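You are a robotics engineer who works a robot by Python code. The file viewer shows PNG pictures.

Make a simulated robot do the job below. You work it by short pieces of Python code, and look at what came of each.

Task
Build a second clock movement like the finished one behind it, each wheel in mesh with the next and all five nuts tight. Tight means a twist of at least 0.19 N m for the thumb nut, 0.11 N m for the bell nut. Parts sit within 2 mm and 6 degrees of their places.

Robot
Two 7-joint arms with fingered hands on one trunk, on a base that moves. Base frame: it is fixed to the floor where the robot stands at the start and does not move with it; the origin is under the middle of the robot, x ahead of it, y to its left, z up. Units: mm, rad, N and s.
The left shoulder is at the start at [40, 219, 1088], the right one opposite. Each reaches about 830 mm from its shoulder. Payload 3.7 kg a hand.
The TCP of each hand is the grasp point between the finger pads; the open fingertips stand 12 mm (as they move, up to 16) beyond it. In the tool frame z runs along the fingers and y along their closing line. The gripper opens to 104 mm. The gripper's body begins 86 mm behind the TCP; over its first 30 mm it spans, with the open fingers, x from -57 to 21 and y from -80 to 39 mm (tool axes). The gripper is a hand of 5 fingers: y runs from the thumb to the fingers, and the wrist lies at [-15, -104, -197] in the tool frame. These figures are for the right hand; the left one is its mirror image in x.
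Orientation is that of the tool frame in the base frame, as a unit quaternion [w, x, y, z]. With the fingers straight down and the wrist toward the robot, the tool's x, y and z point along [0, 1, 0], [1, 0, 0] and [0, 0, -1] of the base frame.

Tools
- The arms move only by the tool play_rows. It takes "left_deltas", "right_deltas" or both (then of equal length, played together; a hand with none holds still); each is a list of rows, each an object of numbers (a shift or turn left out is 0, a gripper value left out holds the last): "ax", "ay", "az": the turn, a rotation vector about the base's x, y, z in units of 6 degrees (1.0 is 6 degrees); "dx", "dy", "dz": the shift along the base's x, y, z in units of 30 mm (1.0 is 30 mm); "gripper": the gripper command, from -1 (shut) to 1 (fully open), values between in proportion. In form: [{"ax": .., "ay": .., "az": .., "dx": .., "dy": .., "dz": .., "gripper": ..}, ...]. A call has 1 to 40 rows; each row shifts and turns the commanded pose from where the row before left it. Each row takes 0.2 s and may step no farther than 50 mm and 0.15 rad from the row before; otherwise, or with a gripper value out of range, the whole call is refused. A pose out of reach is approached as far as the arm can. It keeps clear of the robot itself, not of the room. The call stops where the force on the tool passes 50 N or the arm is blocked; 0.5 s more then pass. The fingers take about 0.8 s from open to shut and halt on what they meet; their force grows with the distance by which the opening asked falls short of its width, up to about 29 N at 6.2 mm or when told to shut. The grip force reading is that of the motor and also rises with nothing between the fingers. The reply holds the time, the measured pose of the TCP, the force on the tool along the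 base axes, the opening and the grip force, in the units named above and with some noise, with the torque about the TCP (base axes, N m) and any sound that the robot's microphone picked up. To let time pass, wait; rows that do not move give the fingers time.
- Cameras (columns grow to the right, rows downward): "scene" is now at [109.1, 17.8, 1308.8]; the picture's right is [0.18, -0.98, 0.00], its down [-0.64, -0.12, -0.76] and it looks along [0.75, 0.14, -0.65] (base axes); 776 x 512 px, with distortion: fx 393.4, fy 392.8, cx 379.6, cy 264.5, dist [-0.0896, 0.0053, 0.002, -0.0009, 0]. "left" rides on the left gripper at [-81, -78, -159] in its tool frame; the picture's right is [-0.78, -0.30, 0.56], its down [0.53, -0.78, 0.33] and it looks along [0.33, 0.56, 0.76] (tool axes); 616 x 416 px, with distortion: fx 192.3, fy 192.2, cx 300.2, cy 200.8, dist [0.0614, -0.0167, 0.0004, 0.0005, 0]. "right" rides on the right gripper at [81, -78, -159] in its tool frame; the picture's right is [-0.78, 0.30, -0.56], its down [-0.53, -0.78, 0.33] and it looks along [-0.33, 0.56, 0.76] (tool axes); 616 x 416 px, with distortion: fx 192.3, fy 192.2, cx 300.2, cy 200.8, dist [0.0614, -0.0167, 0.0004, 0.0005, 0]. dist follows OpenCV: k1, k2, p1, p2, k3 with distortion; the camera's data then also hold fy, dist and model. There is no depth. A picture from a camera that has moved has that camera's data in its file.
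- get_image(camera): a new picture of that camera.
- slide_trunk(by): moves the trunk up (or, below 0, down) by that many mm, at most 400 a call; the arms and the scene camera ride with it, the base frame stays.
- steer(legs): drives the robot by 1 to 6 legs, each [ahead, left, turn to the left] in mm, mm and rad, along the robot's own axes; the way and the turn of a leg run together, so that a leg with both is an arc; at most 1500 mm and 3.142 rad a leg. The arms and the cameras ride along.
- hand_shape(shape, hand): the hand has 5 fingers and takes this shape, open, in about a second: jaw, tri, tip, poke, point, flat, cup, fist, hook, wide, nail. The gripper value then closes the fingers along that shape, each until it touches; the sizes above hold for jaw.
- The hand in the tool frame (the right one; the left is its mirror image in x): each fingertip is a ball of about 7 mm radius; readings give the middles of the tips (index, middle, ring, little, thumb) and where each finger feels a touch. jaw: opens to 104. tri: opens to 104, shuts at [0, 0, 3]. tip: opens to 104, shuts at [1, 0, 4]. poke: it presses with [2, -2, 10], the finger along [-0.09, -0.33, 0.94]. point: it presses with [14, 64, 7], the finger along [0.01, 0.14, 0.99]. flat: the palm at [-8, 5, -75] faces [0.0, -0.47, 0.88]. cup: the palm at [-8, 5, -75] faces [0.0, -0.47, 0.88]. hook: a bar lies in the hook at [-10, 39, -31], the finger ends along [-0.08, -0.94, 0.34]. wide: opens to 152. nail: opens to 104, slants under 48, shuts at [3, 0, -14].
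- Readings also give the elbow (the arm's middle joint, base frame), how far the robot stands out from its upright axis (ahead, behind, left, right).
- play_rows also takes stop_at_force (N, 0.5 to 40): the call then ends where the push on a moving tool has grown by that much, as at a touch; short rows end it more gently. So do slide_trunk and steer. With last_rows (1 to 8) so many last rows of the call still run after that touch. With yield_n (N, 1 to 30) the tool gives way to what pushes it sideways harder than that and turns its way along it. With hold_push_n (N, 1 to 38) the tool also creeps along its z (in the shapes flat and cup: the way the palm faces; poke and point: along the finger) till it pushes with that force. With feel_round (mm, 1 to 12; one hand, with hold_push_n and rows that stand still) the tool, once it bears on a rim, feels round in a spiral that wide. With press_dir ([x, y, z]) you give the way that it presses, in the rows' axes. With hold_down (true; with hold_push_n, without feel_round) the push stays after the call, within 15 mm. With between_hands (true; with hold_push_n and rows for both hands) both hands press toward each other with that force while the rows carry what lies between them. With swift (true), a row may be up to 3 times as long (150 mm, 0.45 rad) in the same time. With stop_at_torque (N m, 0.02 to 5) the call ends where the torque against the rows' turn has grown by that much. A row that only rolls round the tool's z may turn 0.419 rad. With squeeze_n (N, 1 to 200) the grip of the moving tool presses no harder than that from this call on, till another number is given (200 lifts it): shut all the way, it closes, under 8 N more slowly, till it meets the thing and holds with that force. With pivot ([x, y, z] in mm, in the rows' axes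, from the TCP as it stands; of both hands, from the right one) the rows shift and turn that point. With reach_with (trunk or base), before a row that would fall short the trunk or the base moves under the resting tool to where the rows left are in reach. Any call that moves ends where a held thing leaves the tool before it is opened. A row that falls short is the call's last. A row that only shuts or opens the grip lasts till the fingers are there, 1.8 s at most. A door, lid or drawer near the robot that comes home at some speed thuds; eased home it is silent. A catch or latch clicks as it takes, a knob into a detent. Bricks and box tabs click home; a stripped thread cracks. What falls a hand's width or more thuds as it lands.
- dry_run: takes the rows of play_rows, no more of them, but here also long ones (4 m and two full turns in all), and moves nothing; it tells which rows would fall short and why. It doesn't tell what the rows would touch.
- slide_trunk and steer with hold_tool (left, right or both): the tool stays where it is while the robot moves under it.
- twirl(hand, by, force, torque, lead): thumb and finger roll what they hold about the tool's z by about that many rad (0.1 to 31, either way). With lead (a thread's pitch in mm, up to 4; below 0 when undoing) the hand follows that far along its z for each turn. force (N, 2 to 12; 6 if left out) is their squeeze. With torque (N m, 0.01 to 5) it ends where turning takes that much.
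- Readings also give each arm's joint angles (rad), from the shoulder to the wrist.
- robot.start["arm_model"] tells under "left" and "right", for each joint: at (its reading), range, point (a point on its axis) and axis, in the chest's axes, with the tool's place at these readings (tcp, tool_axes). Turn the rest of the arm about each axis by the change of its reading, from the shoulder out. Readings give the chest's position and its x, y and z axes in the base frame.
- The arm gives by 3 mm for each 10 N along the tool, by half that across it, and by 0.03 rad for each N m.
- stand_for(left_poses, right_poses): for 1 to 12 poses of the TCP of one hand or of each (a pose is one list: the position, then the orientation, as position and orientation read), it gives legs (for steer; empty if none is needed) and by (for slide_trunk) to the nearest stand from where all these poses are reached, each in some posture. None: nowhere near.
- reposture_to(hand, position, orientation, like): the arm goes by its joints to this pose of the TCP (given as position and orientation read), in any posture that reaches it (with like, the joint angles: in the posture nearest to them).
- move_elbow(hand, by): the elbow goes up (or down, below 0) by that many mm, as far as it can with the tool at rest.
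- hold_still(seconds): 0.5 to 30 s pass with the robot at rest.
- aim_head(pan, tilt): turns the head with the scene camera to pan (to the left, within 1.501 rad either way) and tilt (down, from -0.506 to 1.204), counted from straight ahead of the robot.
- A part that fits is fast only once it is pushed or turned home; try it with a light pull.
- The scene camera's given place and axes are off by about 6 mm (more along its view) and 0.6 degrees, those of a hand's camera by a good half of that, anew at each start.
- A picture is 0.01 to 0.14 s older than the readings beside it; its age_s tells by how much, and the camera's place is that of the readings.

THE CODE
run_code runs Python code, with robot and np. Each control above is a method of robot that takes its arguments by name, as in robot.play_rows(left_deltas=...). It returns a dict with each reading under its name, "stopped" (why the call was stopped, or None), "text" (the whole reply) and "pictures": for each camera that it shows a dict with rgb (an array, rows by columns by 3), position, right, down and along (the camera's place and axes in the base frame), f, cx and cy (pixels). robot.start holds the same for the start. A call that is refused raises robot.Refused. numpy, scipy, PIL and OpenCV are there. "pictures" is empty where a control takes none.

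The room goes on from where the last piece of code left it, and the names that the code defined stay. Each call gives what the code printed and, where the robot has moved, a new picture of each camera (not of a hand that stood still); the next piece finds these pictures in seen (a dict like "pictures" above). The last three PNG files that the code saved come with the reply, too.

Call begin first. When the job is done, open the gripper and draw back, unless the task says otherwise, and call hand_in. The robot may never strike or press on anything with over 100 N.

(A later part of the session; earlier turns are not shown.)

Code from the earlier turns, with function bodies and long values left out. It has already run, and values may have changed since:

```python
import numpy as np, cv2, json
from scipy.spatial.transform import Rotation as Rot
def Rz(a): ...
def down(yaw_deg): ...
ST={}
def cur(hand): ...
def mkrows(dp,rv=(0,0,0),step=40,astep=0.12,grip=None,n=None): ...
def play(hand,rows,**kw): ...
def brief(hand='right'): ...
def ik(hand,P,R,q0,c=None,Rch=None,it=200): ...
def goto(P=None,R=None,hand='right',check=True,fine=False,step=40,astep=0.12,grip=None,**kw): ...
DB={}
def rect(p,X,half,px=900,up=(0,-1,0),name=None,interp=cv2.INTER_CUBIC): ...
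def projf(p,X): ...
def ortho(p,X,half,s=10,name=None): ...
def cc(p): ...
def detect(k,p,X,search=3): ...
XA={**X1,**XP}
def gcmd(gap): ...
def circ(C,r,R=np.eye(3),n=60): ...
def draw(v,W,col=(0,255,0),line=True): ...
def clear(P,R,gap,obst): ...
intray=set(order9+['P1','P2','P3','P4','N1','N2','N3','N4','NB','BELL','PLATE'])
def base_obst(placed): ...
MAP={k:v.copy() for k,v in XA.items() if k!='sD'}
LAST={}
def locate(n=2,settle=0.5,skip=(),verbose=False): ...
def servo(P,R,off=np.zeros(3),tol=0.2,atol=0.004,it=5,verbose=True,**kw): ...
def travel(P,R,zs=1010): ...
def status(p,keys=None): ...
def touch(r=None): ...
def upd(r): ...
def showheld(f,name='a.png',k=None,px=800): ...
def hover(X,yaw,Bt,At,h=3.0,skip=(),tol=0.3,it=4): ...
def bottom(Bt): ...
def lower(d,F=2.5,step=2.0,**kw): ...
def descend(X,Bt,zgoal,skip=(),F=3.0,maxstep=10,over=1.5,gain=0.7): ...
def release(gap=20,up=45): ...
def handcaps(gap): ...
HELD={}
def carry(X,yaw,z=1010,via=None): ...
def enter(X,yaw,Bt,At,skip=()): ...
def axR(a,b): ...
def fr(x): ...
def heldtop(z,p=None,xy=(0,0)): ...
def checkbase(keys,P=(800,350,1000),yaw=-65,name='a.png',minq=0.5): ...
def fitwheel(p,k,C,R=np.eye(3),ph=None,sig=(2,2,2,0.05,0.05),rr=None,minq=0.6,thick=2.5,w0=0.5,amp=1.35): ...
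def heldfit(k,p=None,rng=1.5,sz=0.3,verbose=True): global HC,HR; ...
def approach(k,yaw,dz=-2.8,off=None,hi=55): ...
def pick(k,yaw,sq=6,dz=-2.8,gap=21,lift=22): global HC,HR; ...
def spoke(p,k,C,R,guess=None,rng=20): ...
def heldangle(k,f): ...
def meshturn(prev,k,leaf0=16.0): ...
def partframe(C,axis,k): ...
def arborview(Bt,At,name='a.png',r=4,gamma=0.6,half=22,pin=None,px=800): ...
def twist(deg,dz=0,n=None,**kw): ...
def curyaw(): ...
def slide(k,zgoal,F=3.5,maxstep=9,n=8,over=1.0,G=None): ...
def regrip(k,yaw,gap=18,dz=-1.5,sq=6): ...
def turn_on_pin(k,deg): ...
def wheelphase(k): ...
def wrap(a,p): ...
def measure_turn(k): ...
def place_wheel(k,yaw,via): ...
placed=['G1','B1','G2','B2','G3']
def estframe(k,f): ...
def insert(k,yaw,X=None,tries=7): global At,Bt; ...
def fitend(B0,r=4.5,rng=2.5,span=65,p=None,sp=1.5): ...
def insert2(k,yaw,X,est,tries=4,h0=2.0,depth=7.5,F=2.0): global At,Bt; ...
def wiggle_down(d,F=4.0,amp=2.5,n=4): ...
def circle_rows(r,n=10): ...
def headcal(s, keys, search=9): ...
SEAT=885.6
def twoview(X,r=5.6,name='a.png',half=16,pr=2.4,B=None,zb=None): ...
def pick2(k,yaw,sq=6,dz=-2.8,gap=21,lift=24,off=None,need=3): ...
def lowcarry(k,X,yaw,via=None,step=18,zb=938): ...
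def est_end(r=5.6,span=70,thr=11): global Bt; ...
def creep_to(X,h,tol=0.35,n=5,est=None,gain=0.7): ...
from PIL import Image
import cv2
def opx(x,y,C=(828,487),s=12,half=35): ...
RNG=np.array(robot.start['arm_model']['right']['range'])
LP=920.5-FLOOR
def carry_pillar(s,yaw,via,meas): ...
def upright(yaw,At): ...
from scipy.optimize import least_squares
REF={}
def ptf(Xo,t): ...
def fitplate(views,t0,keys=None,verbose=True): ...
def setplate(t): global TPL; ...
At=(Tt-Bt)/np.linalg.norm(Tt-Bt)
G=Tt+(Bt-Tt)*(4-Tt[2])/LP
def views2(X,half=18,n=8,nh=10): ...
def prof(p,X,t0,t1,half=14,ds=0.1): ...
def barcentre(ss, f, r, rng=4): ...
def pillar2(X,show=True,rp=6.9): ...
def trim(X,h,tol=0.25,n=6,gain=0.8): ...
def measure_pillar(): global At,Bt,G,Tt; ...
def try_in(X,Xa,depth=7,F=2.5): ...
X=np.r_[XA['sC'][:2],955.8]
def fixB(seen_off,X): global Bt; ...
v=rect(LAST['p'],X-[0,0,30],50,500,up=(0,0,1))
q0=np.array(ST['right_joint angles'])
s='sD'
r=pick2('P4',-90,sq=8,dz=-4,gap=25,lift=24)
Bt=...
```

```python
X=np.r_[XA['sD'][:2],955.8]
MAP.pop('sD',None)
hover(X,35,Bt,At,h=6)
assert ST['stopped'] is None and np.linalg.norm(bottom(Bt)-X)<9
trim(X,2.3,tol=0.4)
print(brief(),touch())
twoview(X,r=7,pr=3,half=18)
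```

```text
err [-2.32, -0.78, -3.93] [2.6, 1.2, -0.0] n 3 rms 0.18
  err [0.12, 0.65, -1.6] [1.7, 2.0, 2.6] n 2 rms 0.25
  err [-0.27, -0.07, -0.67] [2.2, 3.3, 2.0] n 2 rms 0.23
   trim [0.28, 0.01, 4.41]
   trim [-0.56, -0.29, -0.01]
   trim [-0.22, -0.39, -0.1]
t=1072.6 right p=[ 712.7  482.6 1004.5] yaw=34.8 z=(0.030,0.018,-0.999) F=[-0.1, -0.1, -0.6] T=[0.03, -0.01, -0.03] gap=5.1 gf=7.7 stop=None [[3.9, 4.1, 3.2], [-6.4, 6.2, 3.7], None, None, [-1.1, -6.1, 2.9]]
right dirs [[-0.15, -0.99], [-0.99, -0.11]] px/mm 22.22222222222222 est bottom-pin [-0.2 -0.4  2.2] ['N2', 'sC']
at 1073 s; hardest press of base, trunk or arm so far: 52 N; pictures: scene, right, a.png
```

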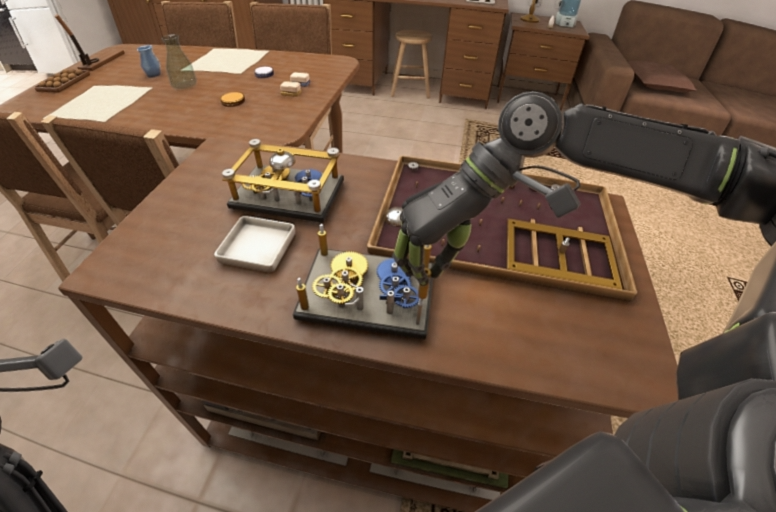

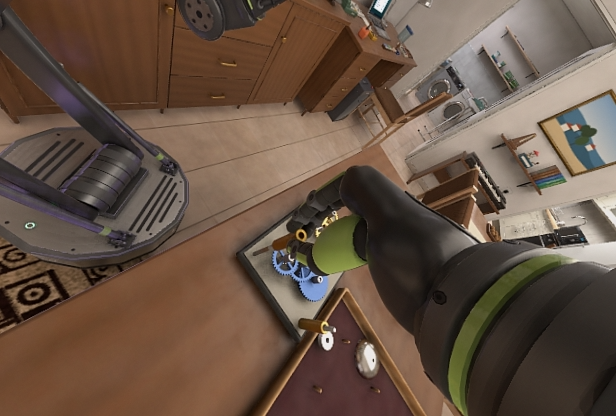

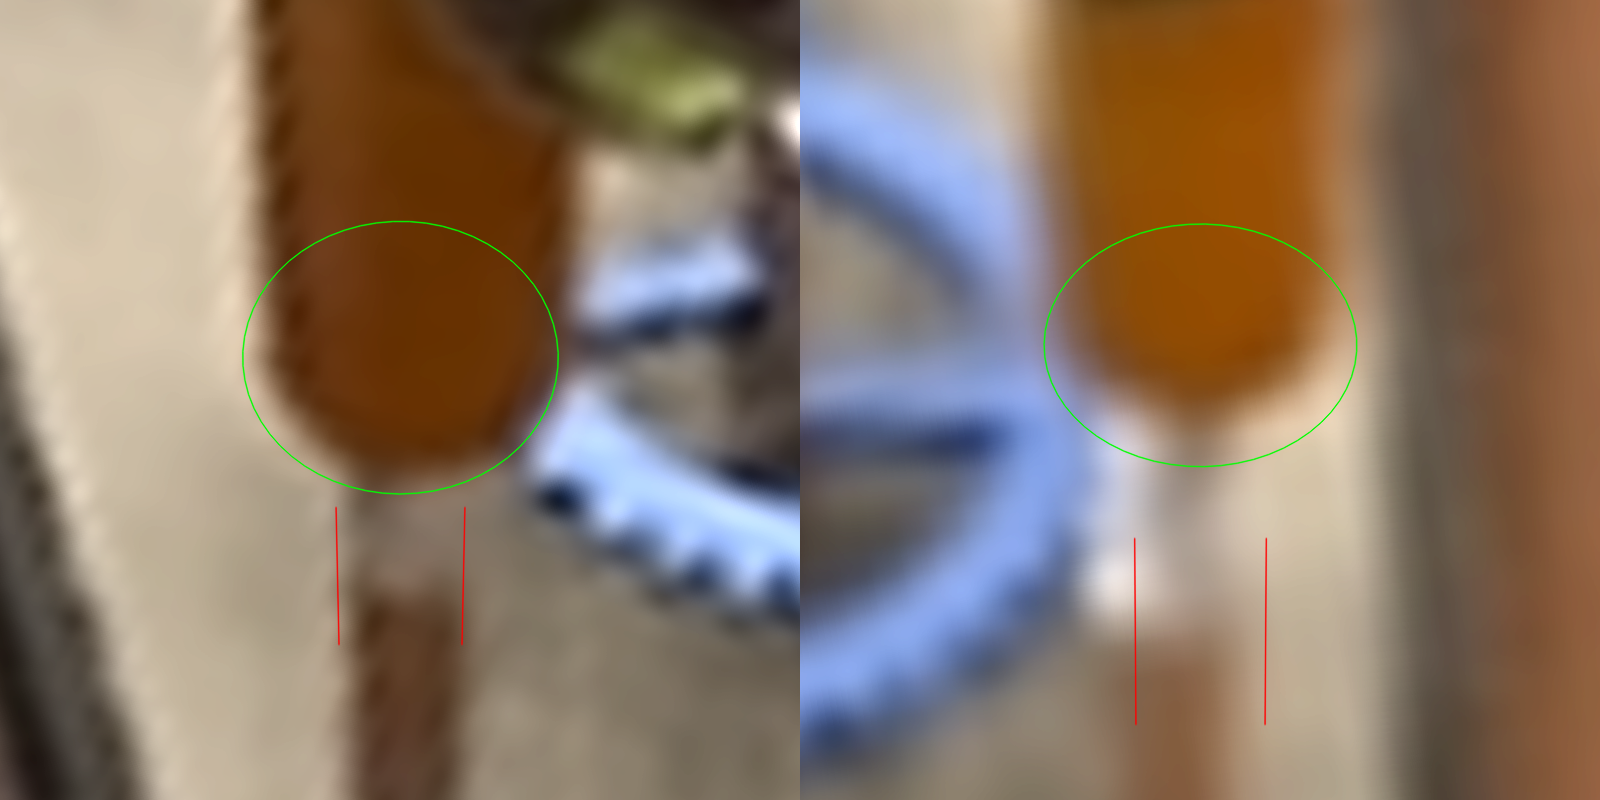

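```python
fixB((-0.6,-0.1),X)
if try_in(X,X):
    XA['pP4']=X.copy()
    slide('P4',SEAT,G=G,n=12,maxstep=10)
    print(brief(),touch())
else:
    twoview(X,r=7,pr=3,half=18)
```

```text
Bt [-0.8 -2.2 46.4]
   trim [-0.61, -0.08, 0.72]
   trim [0.21, -0.01, 0.86]
   trim [-0.15, 0.24, 0.77]
t=1078.2 right p=[712.  483.3 996.3] yaw=34.8 z=(0.030,0.018,-0.999) F=[0.3, 0.3, -0.9] T=[0.01, 0.0, 0.0] gap=5.1 gf=7.8 stop=None [[3.8, 3.8, 4.0], [-7.7, 6.2, 3.9], None, None, [-2.0, -6.8, 2.6]]
[-0.4  1.3 -5.6]
  above goal 54.38 grip off [0.44, -1.25] F [-0.2, 1.6, 0.1] gap 3.9 None
  above goal 44.21 grip off [0.37, -0.78] F [0.3, 0.9, -1.3] gap 6.5 None
  above goal 34.25 grip off [-0.41, 0.86] F [2.4, -2.0, 0.9] gap 4.8 None
  above goal 23.45 grip off [-0.46, 0.28] F [1.9, -2.0, -0.1] gap 5.1 None
  above goal 13.41 grip off [0.15, 0.14] F [0.2, 0.1, -0.9] gap 4.1 None
  above goal 2.74 grip off [1.81, -0.82] F [1.3, -1.5, -0.2] gap 3.9 None
  above goal 0.38 grip off [0.69, -0.23] F [2.4, -2.1, 1.4] gap 4.0 None
  above goal 0.12 grip off [0.23, -0.35] F [2.5, -1.1, 2.3] gap 5.5 None
t=1096.4 right p=[713.1 484.7 932.4] yaw=34.8 z=(0.034,0.018,-0.999) F=[2.5, -1.1, 2.3] T=[0.02, -0.01, -0.03] gap=5.5 gf=8.1 stop=None [[5.2, 3.3, 4.6], [-6.3, 7.1, 4.9], None, None, [-0.2, -5.5, 3.4]]
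at 1096 s; hardest press of base, trunk or arm so far: 52 N; pictures: scene, right
```

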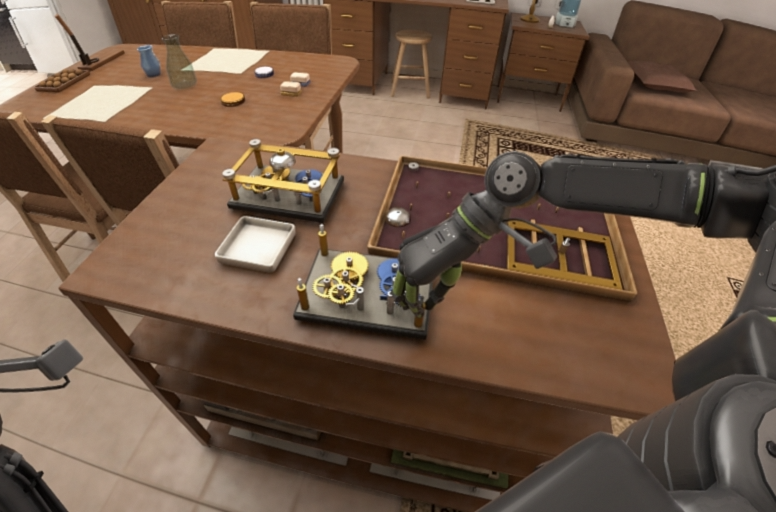

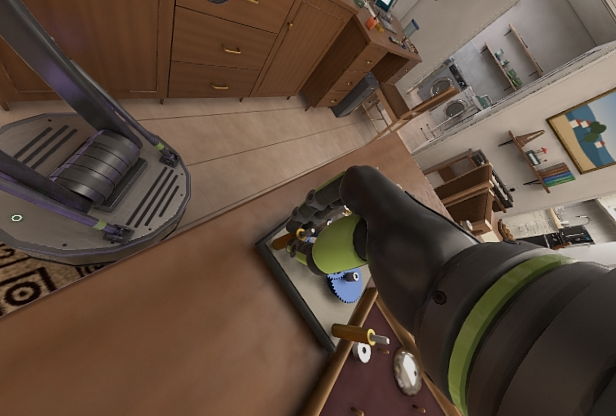

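```python
release(gap=22,up=55)
MAP['sD']=ptf(REF['sD'],TPL)
print(brief())
ok=goto([740,400,1008],down(-20),astep=0.1) and goto([770,360,1000],down(-72),astep=0.1)
locate(n=6,verbose=True)
pA=LAST['p']
print(status(pA))
o=ortho(pA,np.array([816,434,915.]),115,s=6).copy()
Image.fromarray(o).save('a.png')
```

```text
t=1101.7 right p=[ 711.5  485.9 1005. ] yaw=34.8 z=(0.031,0.020,-0.999) F=[0.2, -0.3, 0.4] T=[0.03, 0.03, -0.02] gap=23.6 gf=0.0 stop=None
loc [768.9 360.4 998.7] read [769.8 360.8 997.2] cam [768.9 360.7 999.5] n 10 rms 0.17
BELL:0.93/0.1 N2:0.96/0.1 a_G2:0.91/0.1 a_B2:0.92/0.1 a_G3:0.95/0.1 f_N3:0.82/0.8 f_B3:0.55/2.5 a_B3:0.92/0.3 a_G4:0.94/0.1 a_FLY:0.91/0.1 a_ANC:0.96/0.1 sA:0.96/0.2 sC:0.00/4.6 sD:0.58/0.7
None
at 1108 s; hardest press of base, trunk or arm so far: 52 N; pictures: scene, right, a.png
```

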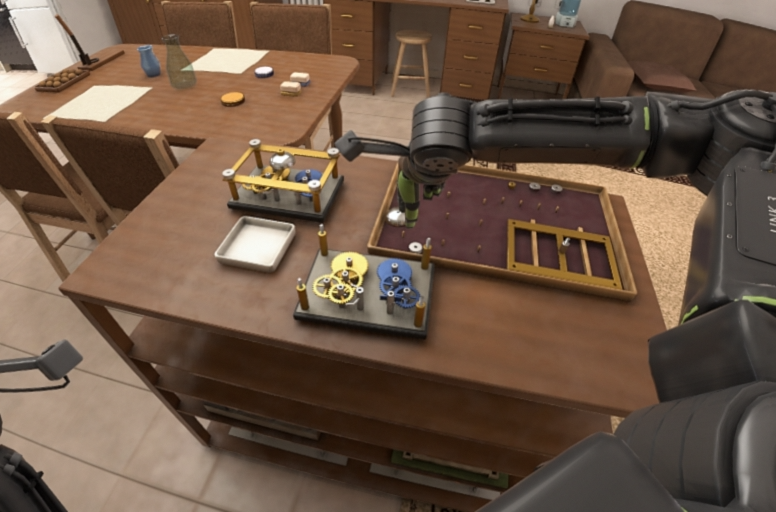

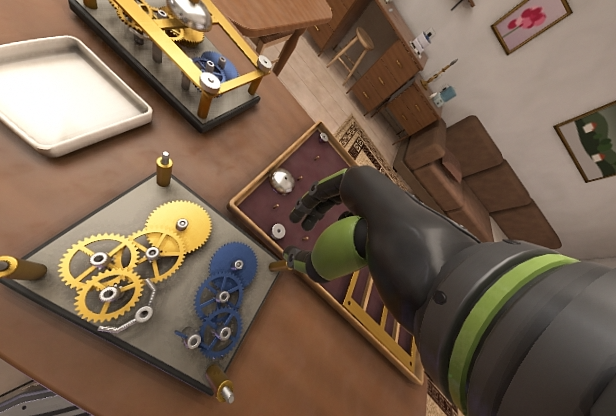

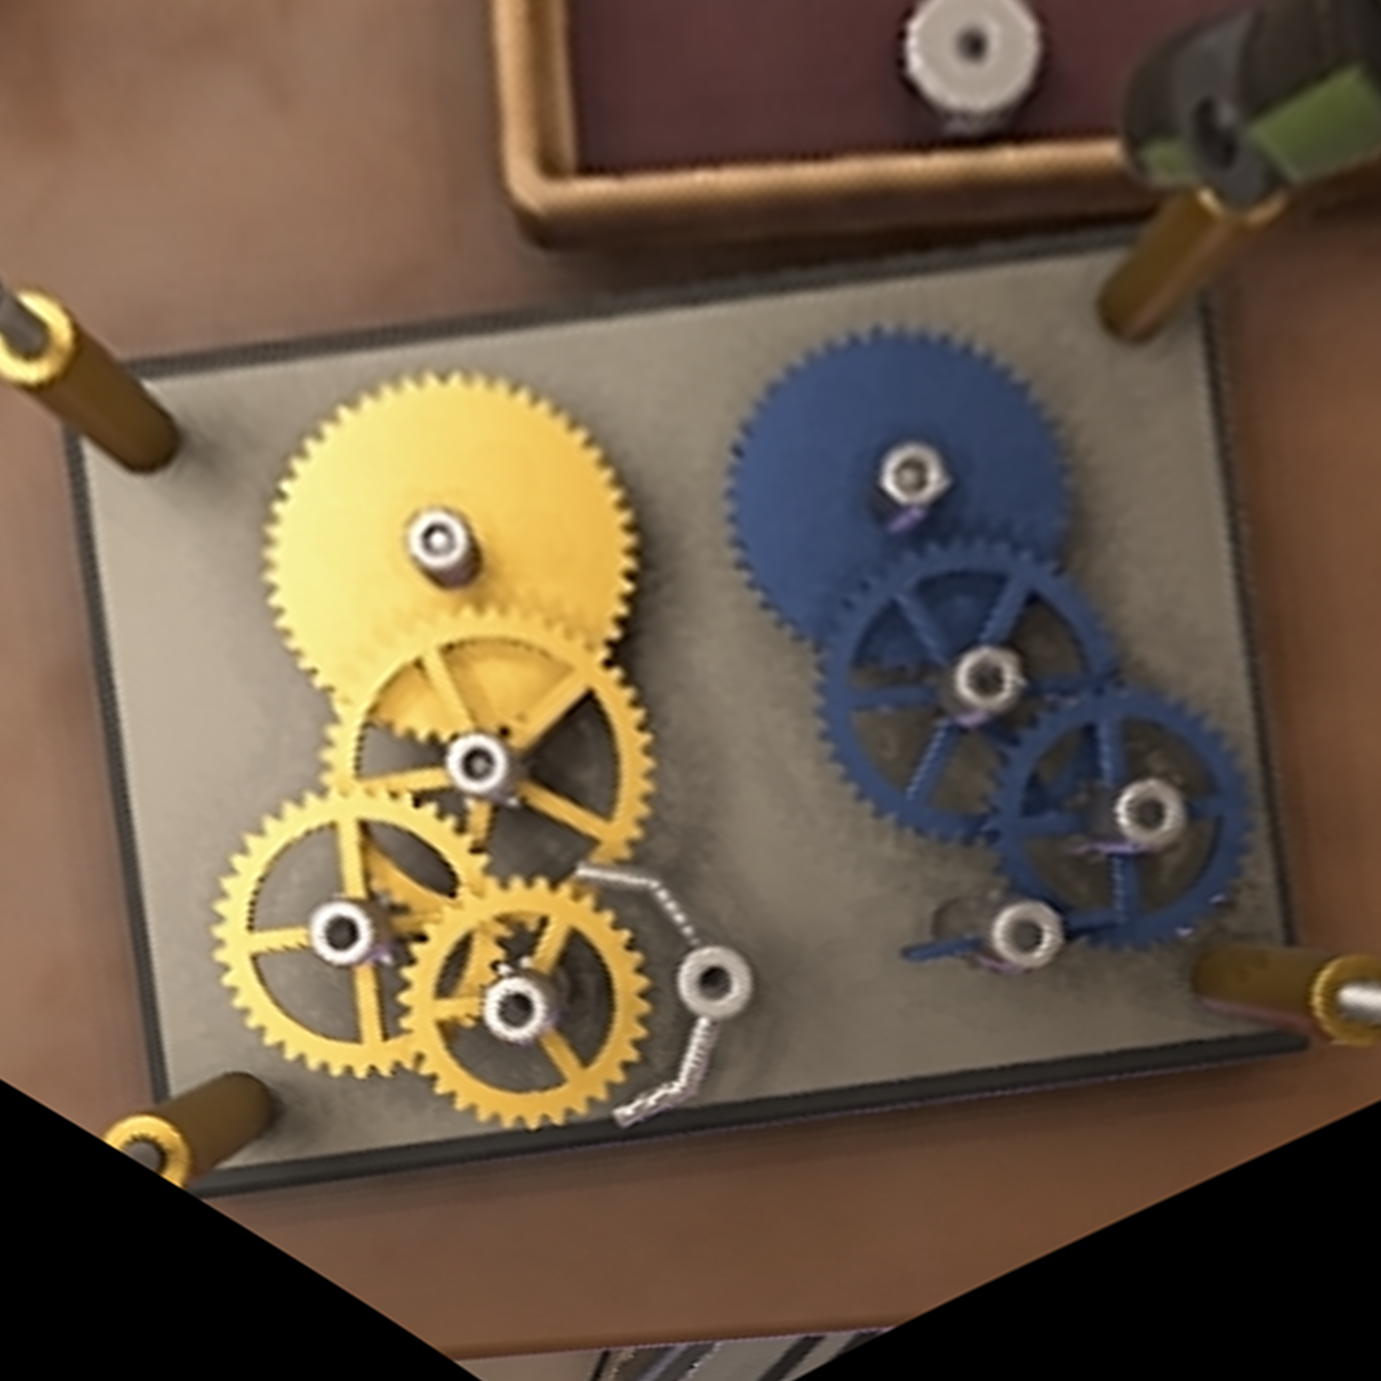

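```python
ims=[rect(cc(DB[k]),np.array([486,231,900.]),45,500,up=(0,0,1))['rgb'] for k in ('c3','c5','c6')]
ims2=[ortho(cc(DB['c4']),np.array([486,231,881.7]),125,s=6)]
Image.fromarray(np.hstack(ims)).save('a.png')
Image.fromarray(ims2[0]).save('b.png')
Image.fromarray(rect(cc(DB['f5']),np.array([1079,215,945.]),60,900,up=(0,0,1))['rgb']).save('c.png')
```

```text
at 1108 s; hardest press of base, trunk or arm so far: 52 N; pictures: a.png, b.png, c.png
```

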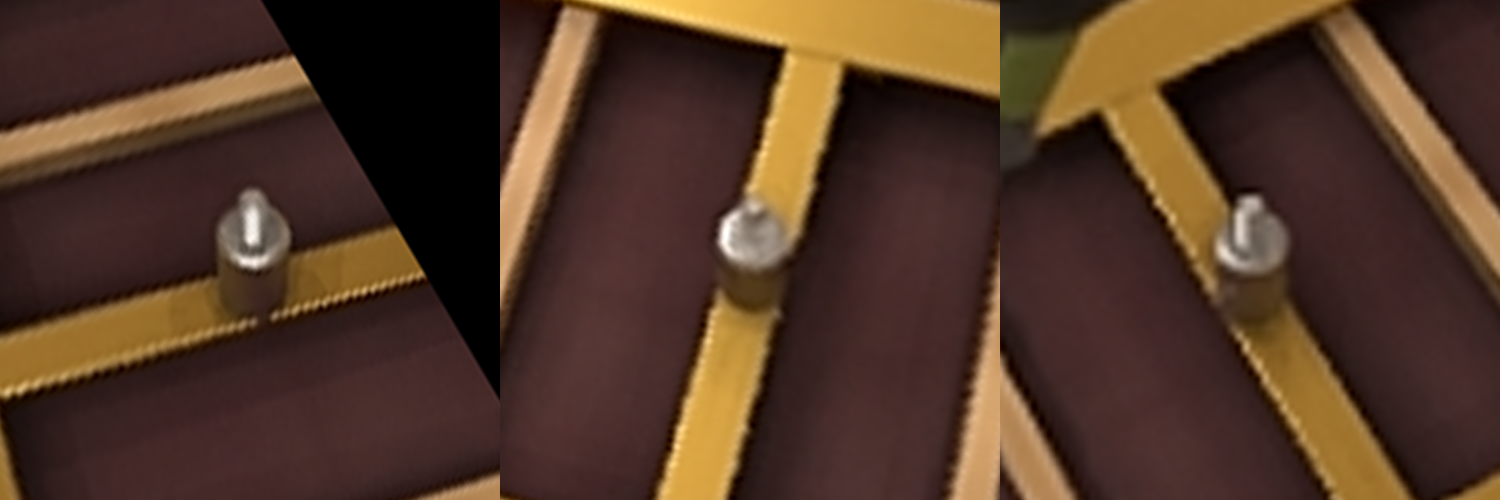

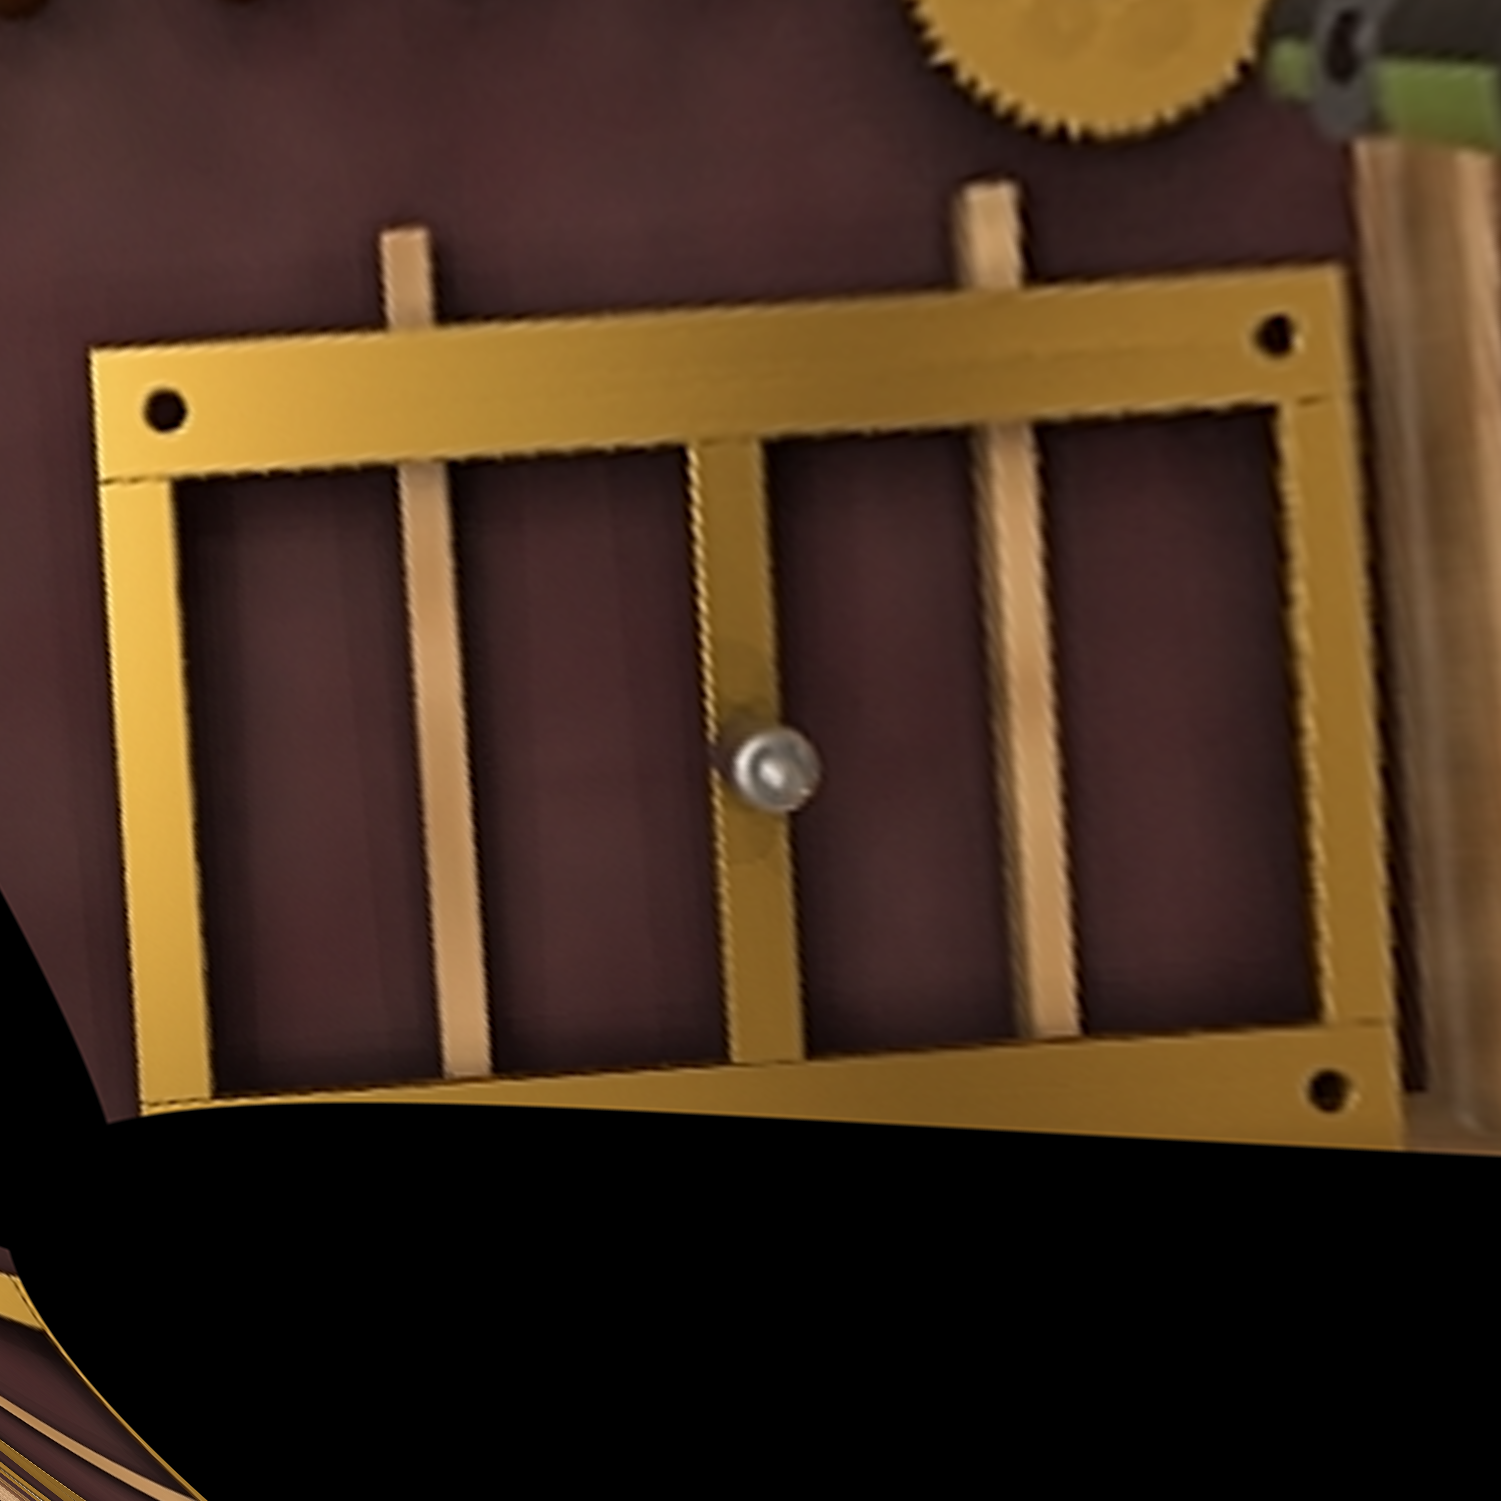

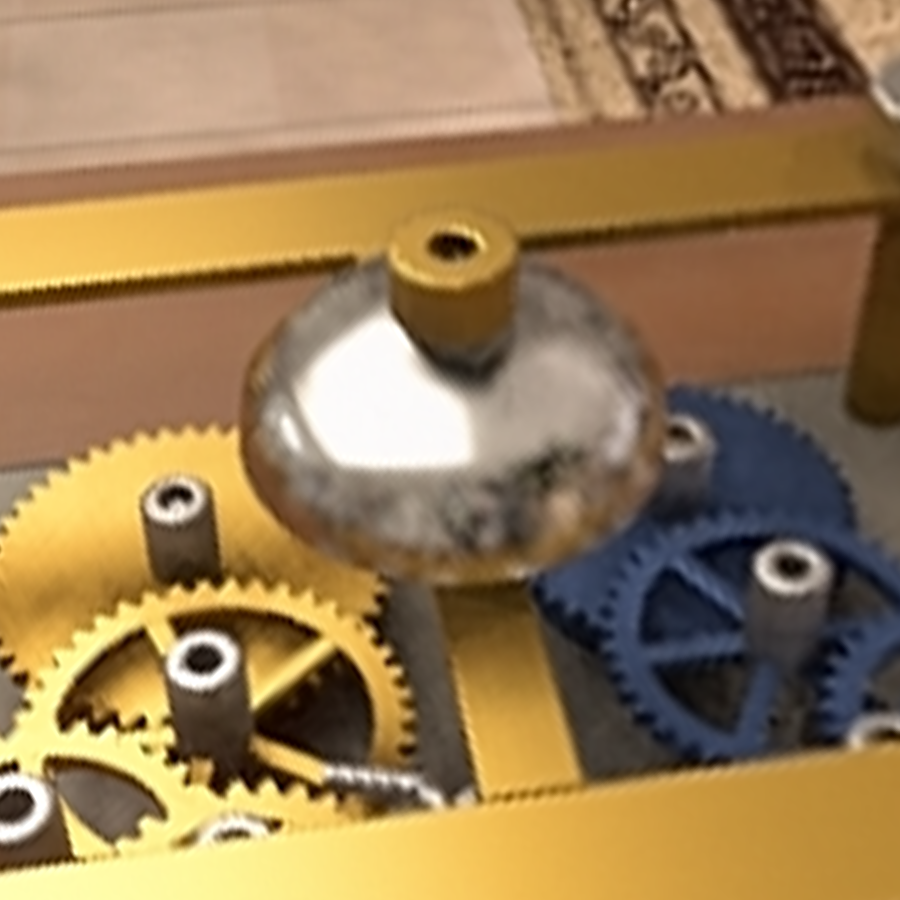

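```python
HC=np.mean([XA[k] for k in ('H1','H2','H3','H4')],0); print(HC)
travel(np.r_[HC[:2],950],down(-86))
locate(n=5,verbose=True)
p=LAST['p']
print(status(p))
for k in ('H1','H2','H3','H4'):
    d=detect(k,p,MAP[k],3)
    print(k,d and (np.round(d[0]),round(d[1],2),np.round(d[2]-MAP[k],2)))
v=rect(p,np.r_[HC[:2],905],30,600,up=(0,0,1))
draw(v,circ(np.r_[HC[:2],905.3],6.5)); draw(v,circ(np.r_[HC[:2],881.7],6.5)); draw(v,circ(np.r_[HC[:2],920],2.2),(255,0,0))
Image.fromarray(v['rgb']).save('a.png')
```

```text
[486.1 231.2 881.8]
loc [488.  231.5 952.3] read [488.5 231.1 951.6] cam [487.8 231.  953.4] n 6 rms 0.12
H1:0.98/0.1 H2:0.00/4.9 H3:0.98/0.0 H4:0.98/0.1 N3:0.91/0.5 N4:0.91/0.5 NB:0.93/0.2
None
H1 (array([230., 172.]), 0.98, array([-0.1, -0.1,  0. ]))
H2 (array([331., 241.]), 0, array([-3.5,  3.5,  0. ]))
H3 (array([162., 263.]), 0.98, array([0., 0., 0.]))
H4 (array([310., 325.]), 0.98, array([-0., -0.,  0.]))
at 1112 s; hardest press of base, trunk or arm so far: 52 N; pictures: scene, right, a.png
```

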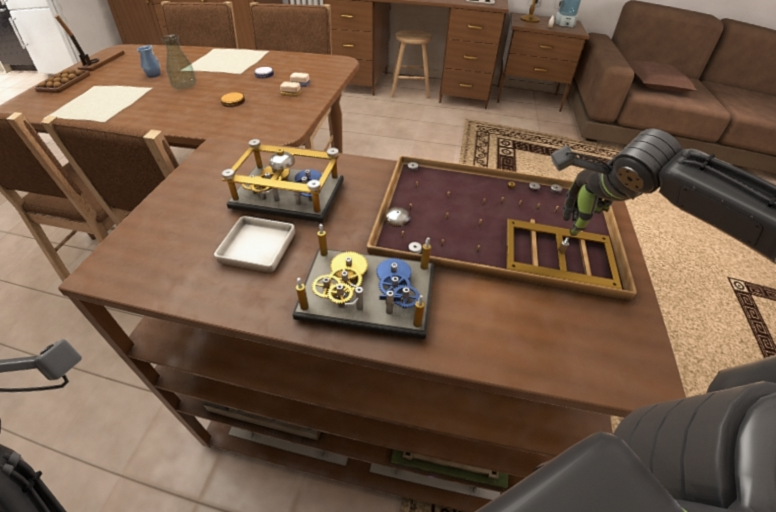

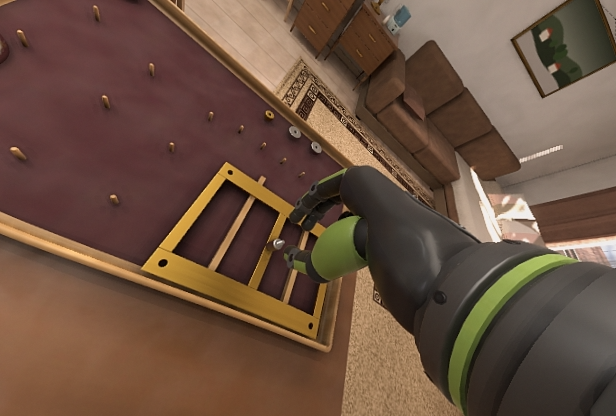

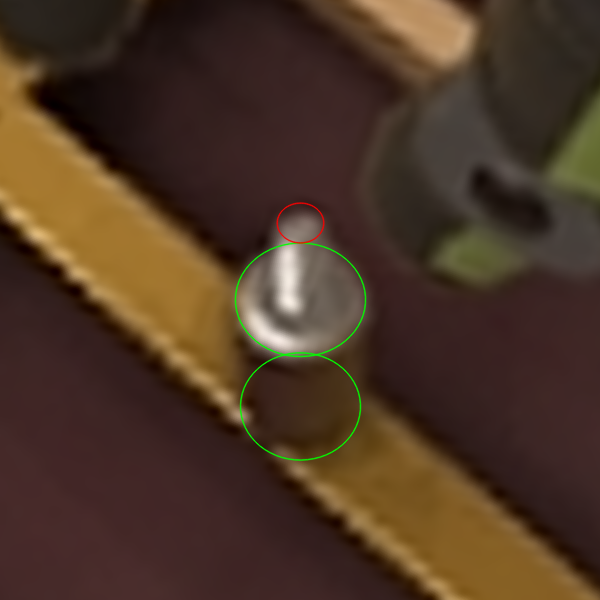

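```python
play('right',mkrows([0,0,0],grip=gcmd(26),n=2))
R_=down(-86)
servo(np.r_[HC[:2],930],R_,tol=0.4)
play('right',mkrows([0,0,-22],step=6),stop_at_force=5)
print(brief())
servo(np.r_[HC[:2],899.5],R_,tol=0.35)
print(brief())
locate(n=3); print(LAST['P']-np.r_[HC[:2],899.5])
play('right',mkrows([0,0,0],grip=-1,n=1),squeeze_n=18)
upd(robot.hold_still(seconds=0.8))
print(brief(),touch())
```

```text
err [-1.85, -0.21, -22.17] [3.3, 2.0, -0.4] n 6 rms 0.12
  err [0.58, 0.95, 0.11] [-0.2, -5.9, 0.7] n 4 rms 0.04
  err [-0.4, -0.05, 0.17] [-0.1, 1.1, 1.8] n 6 rms 0.07
  err [0.65, -0.59, -0.85] [0.3, 1.9, 1.9] n 5 rms 0.09
  err [0.35, -0.42, 0.1] [-0.8, 0.8, 2.4] n 6 rms 0.07
  err [0.36, -0.44, 0.04] [-0.8, 1.0, 2.4] n 6 rms 0.07
t=1119.5 right p=[485.5 229.6 907.6] yaw=-86.1 z=(0.002,-0.002,-1.000) F=[0.1, 0.3, 0.7] T=[0.0, 0.03, -0.02] gap=24.2 gf=0.0 stop=None
  err [-0.01, 0.44, -8.57] [-0.3, 1.5, 2.7] n 6 rms 0.11
  err [-0.15, -0.78, 0.68] [0.7, 0.4, 2.0] n 6 rms 0.11
  err [0.15, 0.68, -0.49] [0.9, 0.2, 2.5] n 6 rms 0.10
  err [0.12, 0.69, -0.46] [0.8, 0.2, 2.2] n 6 rms 0.07
  err [0.09, -0.14, 0.46] [0.4, 0.6, 2.1] n 5 rms 0.08
t=1123.8 right p=[486.6 231.5 898.5] yaw=-86.1 z=(0.002,-0.002,-1.000) F=[0.1, -0.9, 1.1] T=[-0.02, -0.03, 0.0] gap=24.2 gf=0.0 stop=None
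[-0.1  0.1 -0.4]
t=1126.4 right p=[485.8 232.  899.6] yaw=-86.1 z=(0.000,-0.002,-1.000) F=[0.5, 0.9, 0.3] T=[-0.03, 0.03, -0.01] gap=2.1 gf=12.7 stop=None [[4.0, 6.9, 3.4], [-4.8, 6.2, 6.3], None, None, [-0.1, -3.8, 3.1]]
at 1126 s; hardest press of base, trunk or arm so far: 52 N; pictures: scene, right
```

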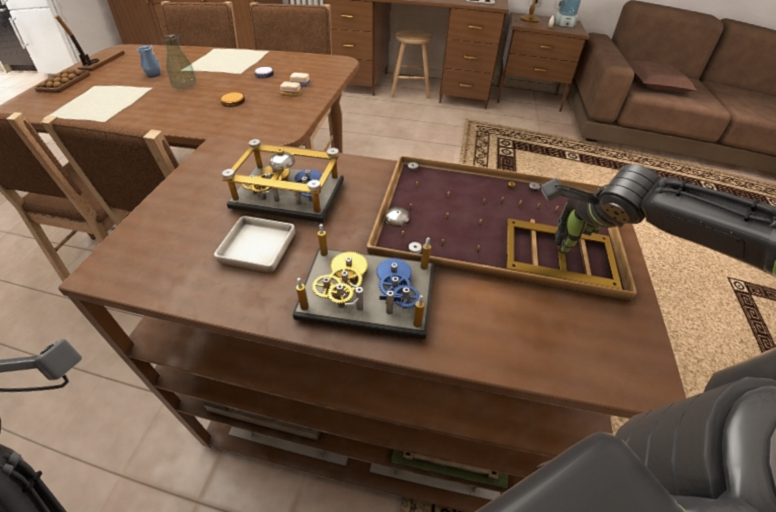

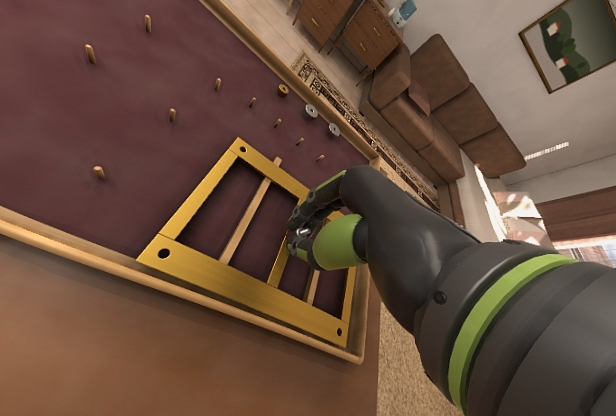

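```python
PA,PB=104.,74.
EDG=[]  # (point, outward normal) in the plate frame, z=0 top face
for y in np.arange(-68,69,8.): EDG.append(((PA,y),(1,0)))
for x in np.arange(-98,99,8.): EDG.append(((x,PB),(0,1)))
for x in np.arange(10,99,8.): EDG.append(((x,-PB),(0,-1)))
for y in np.arange(25,69,6.): EDG.append(((-PA,y),(-1,0)))
for x in list(np.arange(-86,-10,8.))+list(np.arange(14,87,8.)): EDG.append(((x,52.),(0,-1)))
for y in np.arange(-46,47,8.): EDG.append(((92.,y),(-1,0)))
EP=np.array([[e_[0][0],e_[0][1],0] for e_ in EDG]); EN=np.array([[e_[1][0],e_[1][1],0] for e_ in EDG],float)
HOL={'H1':np.array([93.,-63,0]),'H2':np.array([-93.,-63,0]),'H3':np.array([93.,63,0]),'H4':np.array([-93.,63,0])}
from scipy.ndimage import gaussian_filter1d
def samp(p,W):
    sh=W.shape[:-1]
    uv=projf(p,W.reshape(-1,3)).astype(np.float32)
    n_=len(uv); pad=(-n_)%100; uv=np.vstack([uv,np.zeros((pad,2),np.float32)]).reshape(-1,100,2)
    im=cv2.remap(p['rgb'].astype(np.float32),uv[...,0],uv[...,1],cv2.INTER_CUBIC).reshape(-1,3)[:n_]
    return im.reshape(*sh,3)
def platefit(p,C0,R0,rng=3.0,prior=None,off=None,it=2):
    C=np.array(C0,float);Rm=R0.copy()
    for itr in range(it):
        ss=np.arange(-rng-1.5,rng+1.5,0.1); tt=np.arange(-2.5,2.6,1.0)
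        ET=np.c_[-EN[:,1],EN[:,0],EN[:,2]]
        L=EP[:,None,None,:]+ss[None,:,None,None]*EN[:,None,None,:]+tt[None,None,:,None]*ET[:,None,None,:]
        im=samp(p,C+L@Rm.T).mean(2)
        g=gaussian_filter1d(im,5,axis=1,order=1)*10
        mag=np.linalg.norm(g,axis=2); mag[:,np.abs(ss)>rng]=0
        j=mag.argmax(1); w=mag.max(1)
        inside=im[np.arange(len(EP)),np.clip(j-18,0,None)]
        gold=(inside[:,1]+3)/(inside[:,2]+3)>1.35
        use=(w>9)&gold&(np.abs(ss[j])<rng-0.15)
        Wm=C+(EP+ss[j][:,None]*EN)@Rm.T
        d=Wm-p['position']
        def res(x,full=False):
            R_=Rot.from_rotvec(x[3:]).as_matrix()@Rm; C_=C+x[:3]
            o_=(p['position']-C_)@R_; dd=d@R_
            Q=o_+dd*(-o_[2]/dd[:,2])[:,None]
            r_=((Q-EP)*EN).sum(1)
            if off is not None: r_=r_-off
            if full: return r_
            out=list(r_[use]/0.2)
            if prior is not None:
                out+=list((C_+R_@prior[0]-prior[1])/prior[2])
            return np.array(out)
        s_=least_squares(res,np.zeros(6),loss='cauchy')
        rr=res(s_.x,True)
        Rm=Rot.from_rotvec(s_.x[3:]).as_matrix()@Rm; C=C+s_.x[:3]
        rng=max(1.5,rng/2)
    good=use&(np.abs(rr)<0.5)
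    return C,Rm,dict(n=int(good.sum()),rms=float(np.sqrt((rr[good]**2).mean())),r=rr,use=use)
def angs(R): 
    return np.round(np.degrees([np.arcsin(R[2,0]),np.arcsin(R[2,1]),np.arctan2(R[1,0],R[0,0])]),2).tolist()
locate(n=5,verbose=True)
C,Rm,inf=platefit(LAST['p'],HC,Rz(3.8) if abs(Rz(90)[0,0])<1e-6 else Rz(np.radians(3.8)))
print(C,angs(Rm),inf['n'],inf['rms'])
print(np.round(inf['r'],1),inf['use'].astype(int))
for k in HOL:
    d=detect(k,LAST['p'],C+Rm@HOL[k],2); print(k,round(d[1],2),np.round(d[2]-(C+Rm@HOL[k]),2).tolist())
```

```text
loc [486.1 232.5 898.9] read [485.9 231.9 899.6] cam [487.1 230.6 898.8] n 6 rms 0.24
[486.8 231.6 882.8] [-0.42, 0.29, 3.67] 95 0.13269350061434546
[ 0.2  0.1  0.1  0.1  0.1  0.1  0.1 -0.  -0.  -0.  -0.  -0.   0.  -0.1  0.  -0.1 -0.2 -0.2 -0.1 -0.1 -0.1 -0.1 -0.1 -0.1 -0.2 -0.2 -0.1  0.   0.   0.   0.
  0.1 -0.1 -0.1 -0.  -0.  -0.1 -0.1 -0.2 -0.2 -0.2 -0.2 -0.3 -0.4 -0.3 -0.2 -0.1 -0.1  0.   0.1 -0.1  0.   0.1  0.1  0.2  0.   0.1  0.3  0.4  0.2 -0.  -0.1
 -0.1 -0.2 -0.1 -0.1 -0.1 -0.2 -0.1 -0.1 -0.1 -0.  -0.1 -0.2 -0.2 -0.1 -0.1  0.   0.   0.  -0.1  0.   0.  -0.1  0.   0.  -0.1  0.  -0.1  0.  -0.  -0.   0.1
  0.1 -0. ] [1 1 1 1 1 1 1 1 1 1 1 1 1 1 1 1 1 1 1 1 1 1 1 1 1 1 1 1 1 1 1 1 1 1 1 1 1 1 1 1 1 1 1 1 1 1 1 1 1 1 1 1 1 1 1 1 1 1 1 1 1 1 1 1 1 1 1 1 1 1 1 1 1 1 1 1 1 1 1
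 1 1 1 1 1 1 1 1 1 1 1 1 1 1 1 1]
H1 0.97 [-0.7, -0.26, 0.0]
H2 0.37 [-1.88, -0.77, 0.0]
H3 0.97 [-0.93, -0.19, 0.0]
H4 0.97 [0.78, 0.15, 0.0]
at 1127 s; hardest press of base, trunk or arm so far: 52 N; pictures: scene
```

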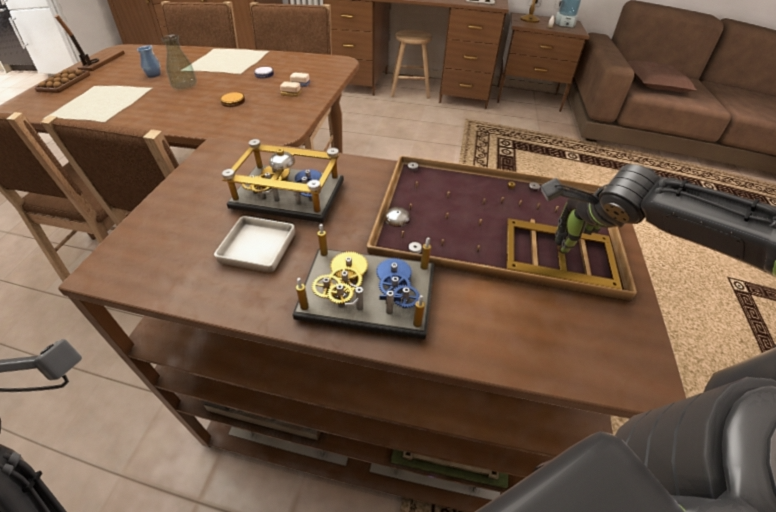

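```python
EP[:,0]=np.where(np.abs(EP[:,0])==104,np.sign(EP[:,0])*105,np.where((EP[:,0]==92)&(EN[:,0]==-1),93,EP[:,0]))
C,Rm,inf=platefit(LAST['p'],HC,Rz(3.8) if abs(Rz(90)[0,0])<1e-6 else Rz(np.radians(3.8)))
print(C,angs(Rm),inf['n'],inf['rms'])
gid=[ (tuple(n_[:2]),round(float(p_@n_))) for p_,n_ in zip(EP,EN)]
for g_ in dict.fromkeys(gid):
    m_=np.array([x_==g_ for x_ in gid]); print(g_[1],np.array(g_[0]),round(float(np.median(inf['r'][m_])),2))
for k in HOL:
    d=detect(k,LAST['p'],C+Rm@HOL[k],2); print(k,round(d[1],2),np.round(d[2]-(C+Rm@HOL[k]),2).tolist())
```

```text
[485.8 231.4 881.8] [-0.12, -0.09, 3.69] 94 0.08390443065494596
105 [1. 0.] 0.01
74 [0. 1.] -0.0
74 [ 0. -1.] 0.0
105 [-1.  0.] -0.01
-52 [ 0. -1.] -0.0
-93 [-1.  0.] -0.0
H1 0.97 [0.24, -0.14, 0.0]
H2 0.37 [-1.91, -1.38, 0.0]
H3 0.97 [0.09, -0.1, 0.0]
H4 0.97 [-0.06, 0.07, 0.0]
at 1127 s; hardest press of base, trunk or arm so far: 52 N; pictures: none, as the robot has not moved
```

```python
PLT={}
PLT['C']=LAST['R'].T@(C-LAST['P']); PLT['R']=LAST['R'].T@Rm
for k in HOL: MAP.pop(k,None)
intray.discard('PLATE')
def plate_now(n=4,rng=3.0,settle=0.5,verbose=True):
    locate(n=n,settle=settle)
    C0=LAST['P']+LAST['R']@PLT['C']; R0=LAST['R']@PLT['R']
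    C,Rm,inf=platefit(LAST['p'],C0,R0,rng=rng,it=3 if rng>3 else 2)
    if inf['n']>40:
        PLT['C']=LAST['R'].T@(C-LAST['P']); PLT['R']=LAST['R'].T@Rm
    else: print('plate fit poor')
    if verbose: print('plate',np.round(C,2).tolist(),angs(Rm),'n',inf['n'],round(inf['rms'],2),'in tool',np.round(PLT['C'],1).tolist(),'loc',len(LAST['ob']))
    return C,Rm
print(PLT['C'])
play('right',mkrows([0,0,10],step=2),squeeze_n=18)
r=robot.hold_still(seconds=1.0); upd(r)
print(brief(),touch(),ST['right_mean force'])
C,Rm=plate_now(rng=5)
```

```text
[-0.3  1.1 17.2]
t=1129.4 right p=[486.6 230.2 908.9] yaw=-86.1 z=(0.000,-0.002,-1.000) F=[0.3, 0.1, -4.2] T=[0.0, -0.01, -0.04] gap=1.1 gf=18.0 stop=None [[5.0, 4.5, 3.1], [-2.9, 8.1, 4.6], None, None, [0.2, -4.4, 3.0]] [0.17, 0.17, -4.36]
plate [487.94, 231.71, 891.0] [4.85, 2.57, 9.35] n 94 0.12 in tool [1.8, 0.2, 17.9] loc 2
at 1130 s; hardest press of base, trunk or arm so far: 52 N; pictures: scene, right
```

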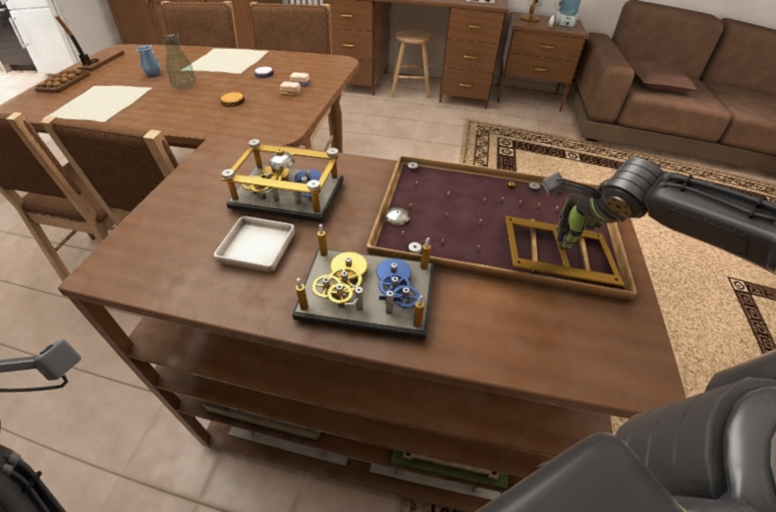

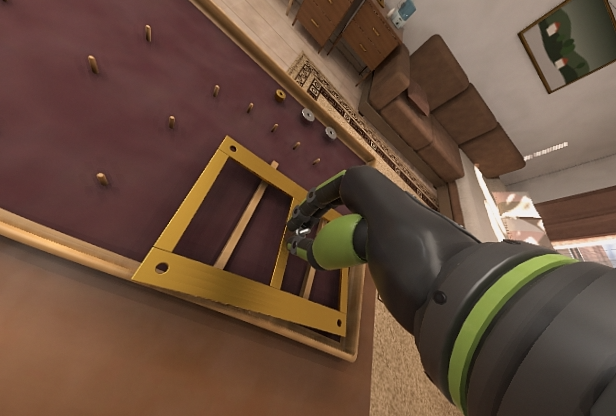

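```python
for i in range(4):
    upd(robot.hold_still(seconds=1.0))
    C,Rm=plate_now(rng=5)
    print(brief(),touch(),ST['right_mean force'])
print(ST['right_fingertips'])
```

```text
plate fit poor
plate [489.1, 232.11, 894.93] [9.34, 9.76, 11.09] n 12 0.15 in tool [1.8, 0.2, 17.9] loc 2
t=1131.5 right p=[488.4 230.6 910.9] yaw=-86.1 z=(0.002,-0.002,-1.000) F=[-1.2, -0.1, 2.3] T=[-0.05, 0.02, -0.05] gap=0.3 gf=17.8 stop=None [None, [-7.2, 15.7, -2.6], None, None, None] [-0.32, 0.46, -1.63]
plate fit poor
plate [488.8, 232.31, 894.29] [8.28, 8.87, 10.45] n 15 0.19 in tool [1.8, 0.2, 17.9] loc 3
t=1133.0 right p=[485.2 231.  908.6] yaw=-86.1 z=(0.002,-0.002,-1.000) F=[-0.9, 1.1, 2.1] T=[-0.01, -0.05, -0.06] gap=0.3 gf=18.2 stop=None [None, [-4.6, 16.5, -4.5], None, None, None] [-1.24, 1.25, 1.85]
plate fit poor
plate [488.59, 231.98, 893.08] [7.44, 7.6, 10.44] n 13 0.22 in tool [1.8, 0.2, 17.9] loc 3
t=1134.5 right p=[485.2 231.  908.6] yaw=-86.1 z=(0.002,-0.002,-1.000) F=[-1.1, 1.0, 2.0] T=[-0.01, 0.02, -0.03] gap=0.3 gf=18.4 stop=None [None, [-4.5, 16.7, -4.5], None, None, None] [-1.3, 1.2, 1.82]
plate fit poor
plate [488.86, 232.18, 893.59] [8.05, 8.3, 10.48] n 14 0.18 in tool [1.8, 0.2, 17.9] loc 3
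t=1136.0 right p=[485.2 231.  908.6] yaw=-86.1 z=(0.002,-0.002,-1.000) F=[-0.5, 0.9, 1.8] T=[-0.04, 0.01, -0.03] gap=0.3 gf=17.9 stop=None [None, [-5.0, 16.0, -4.2], None, None, None] [-1.45, 0.96, 1.55]
[[8.9, 7.0, 2.7], [-10.3, -5.1, -2.5], [-24.8, -5.1, -65.1], [-37.2, -6.4, -70.6], [1.4, 4.5, -1.3]]
at 1136 s; hardest press of base, trunk or arm so far: 52 N; pictures: scene
```

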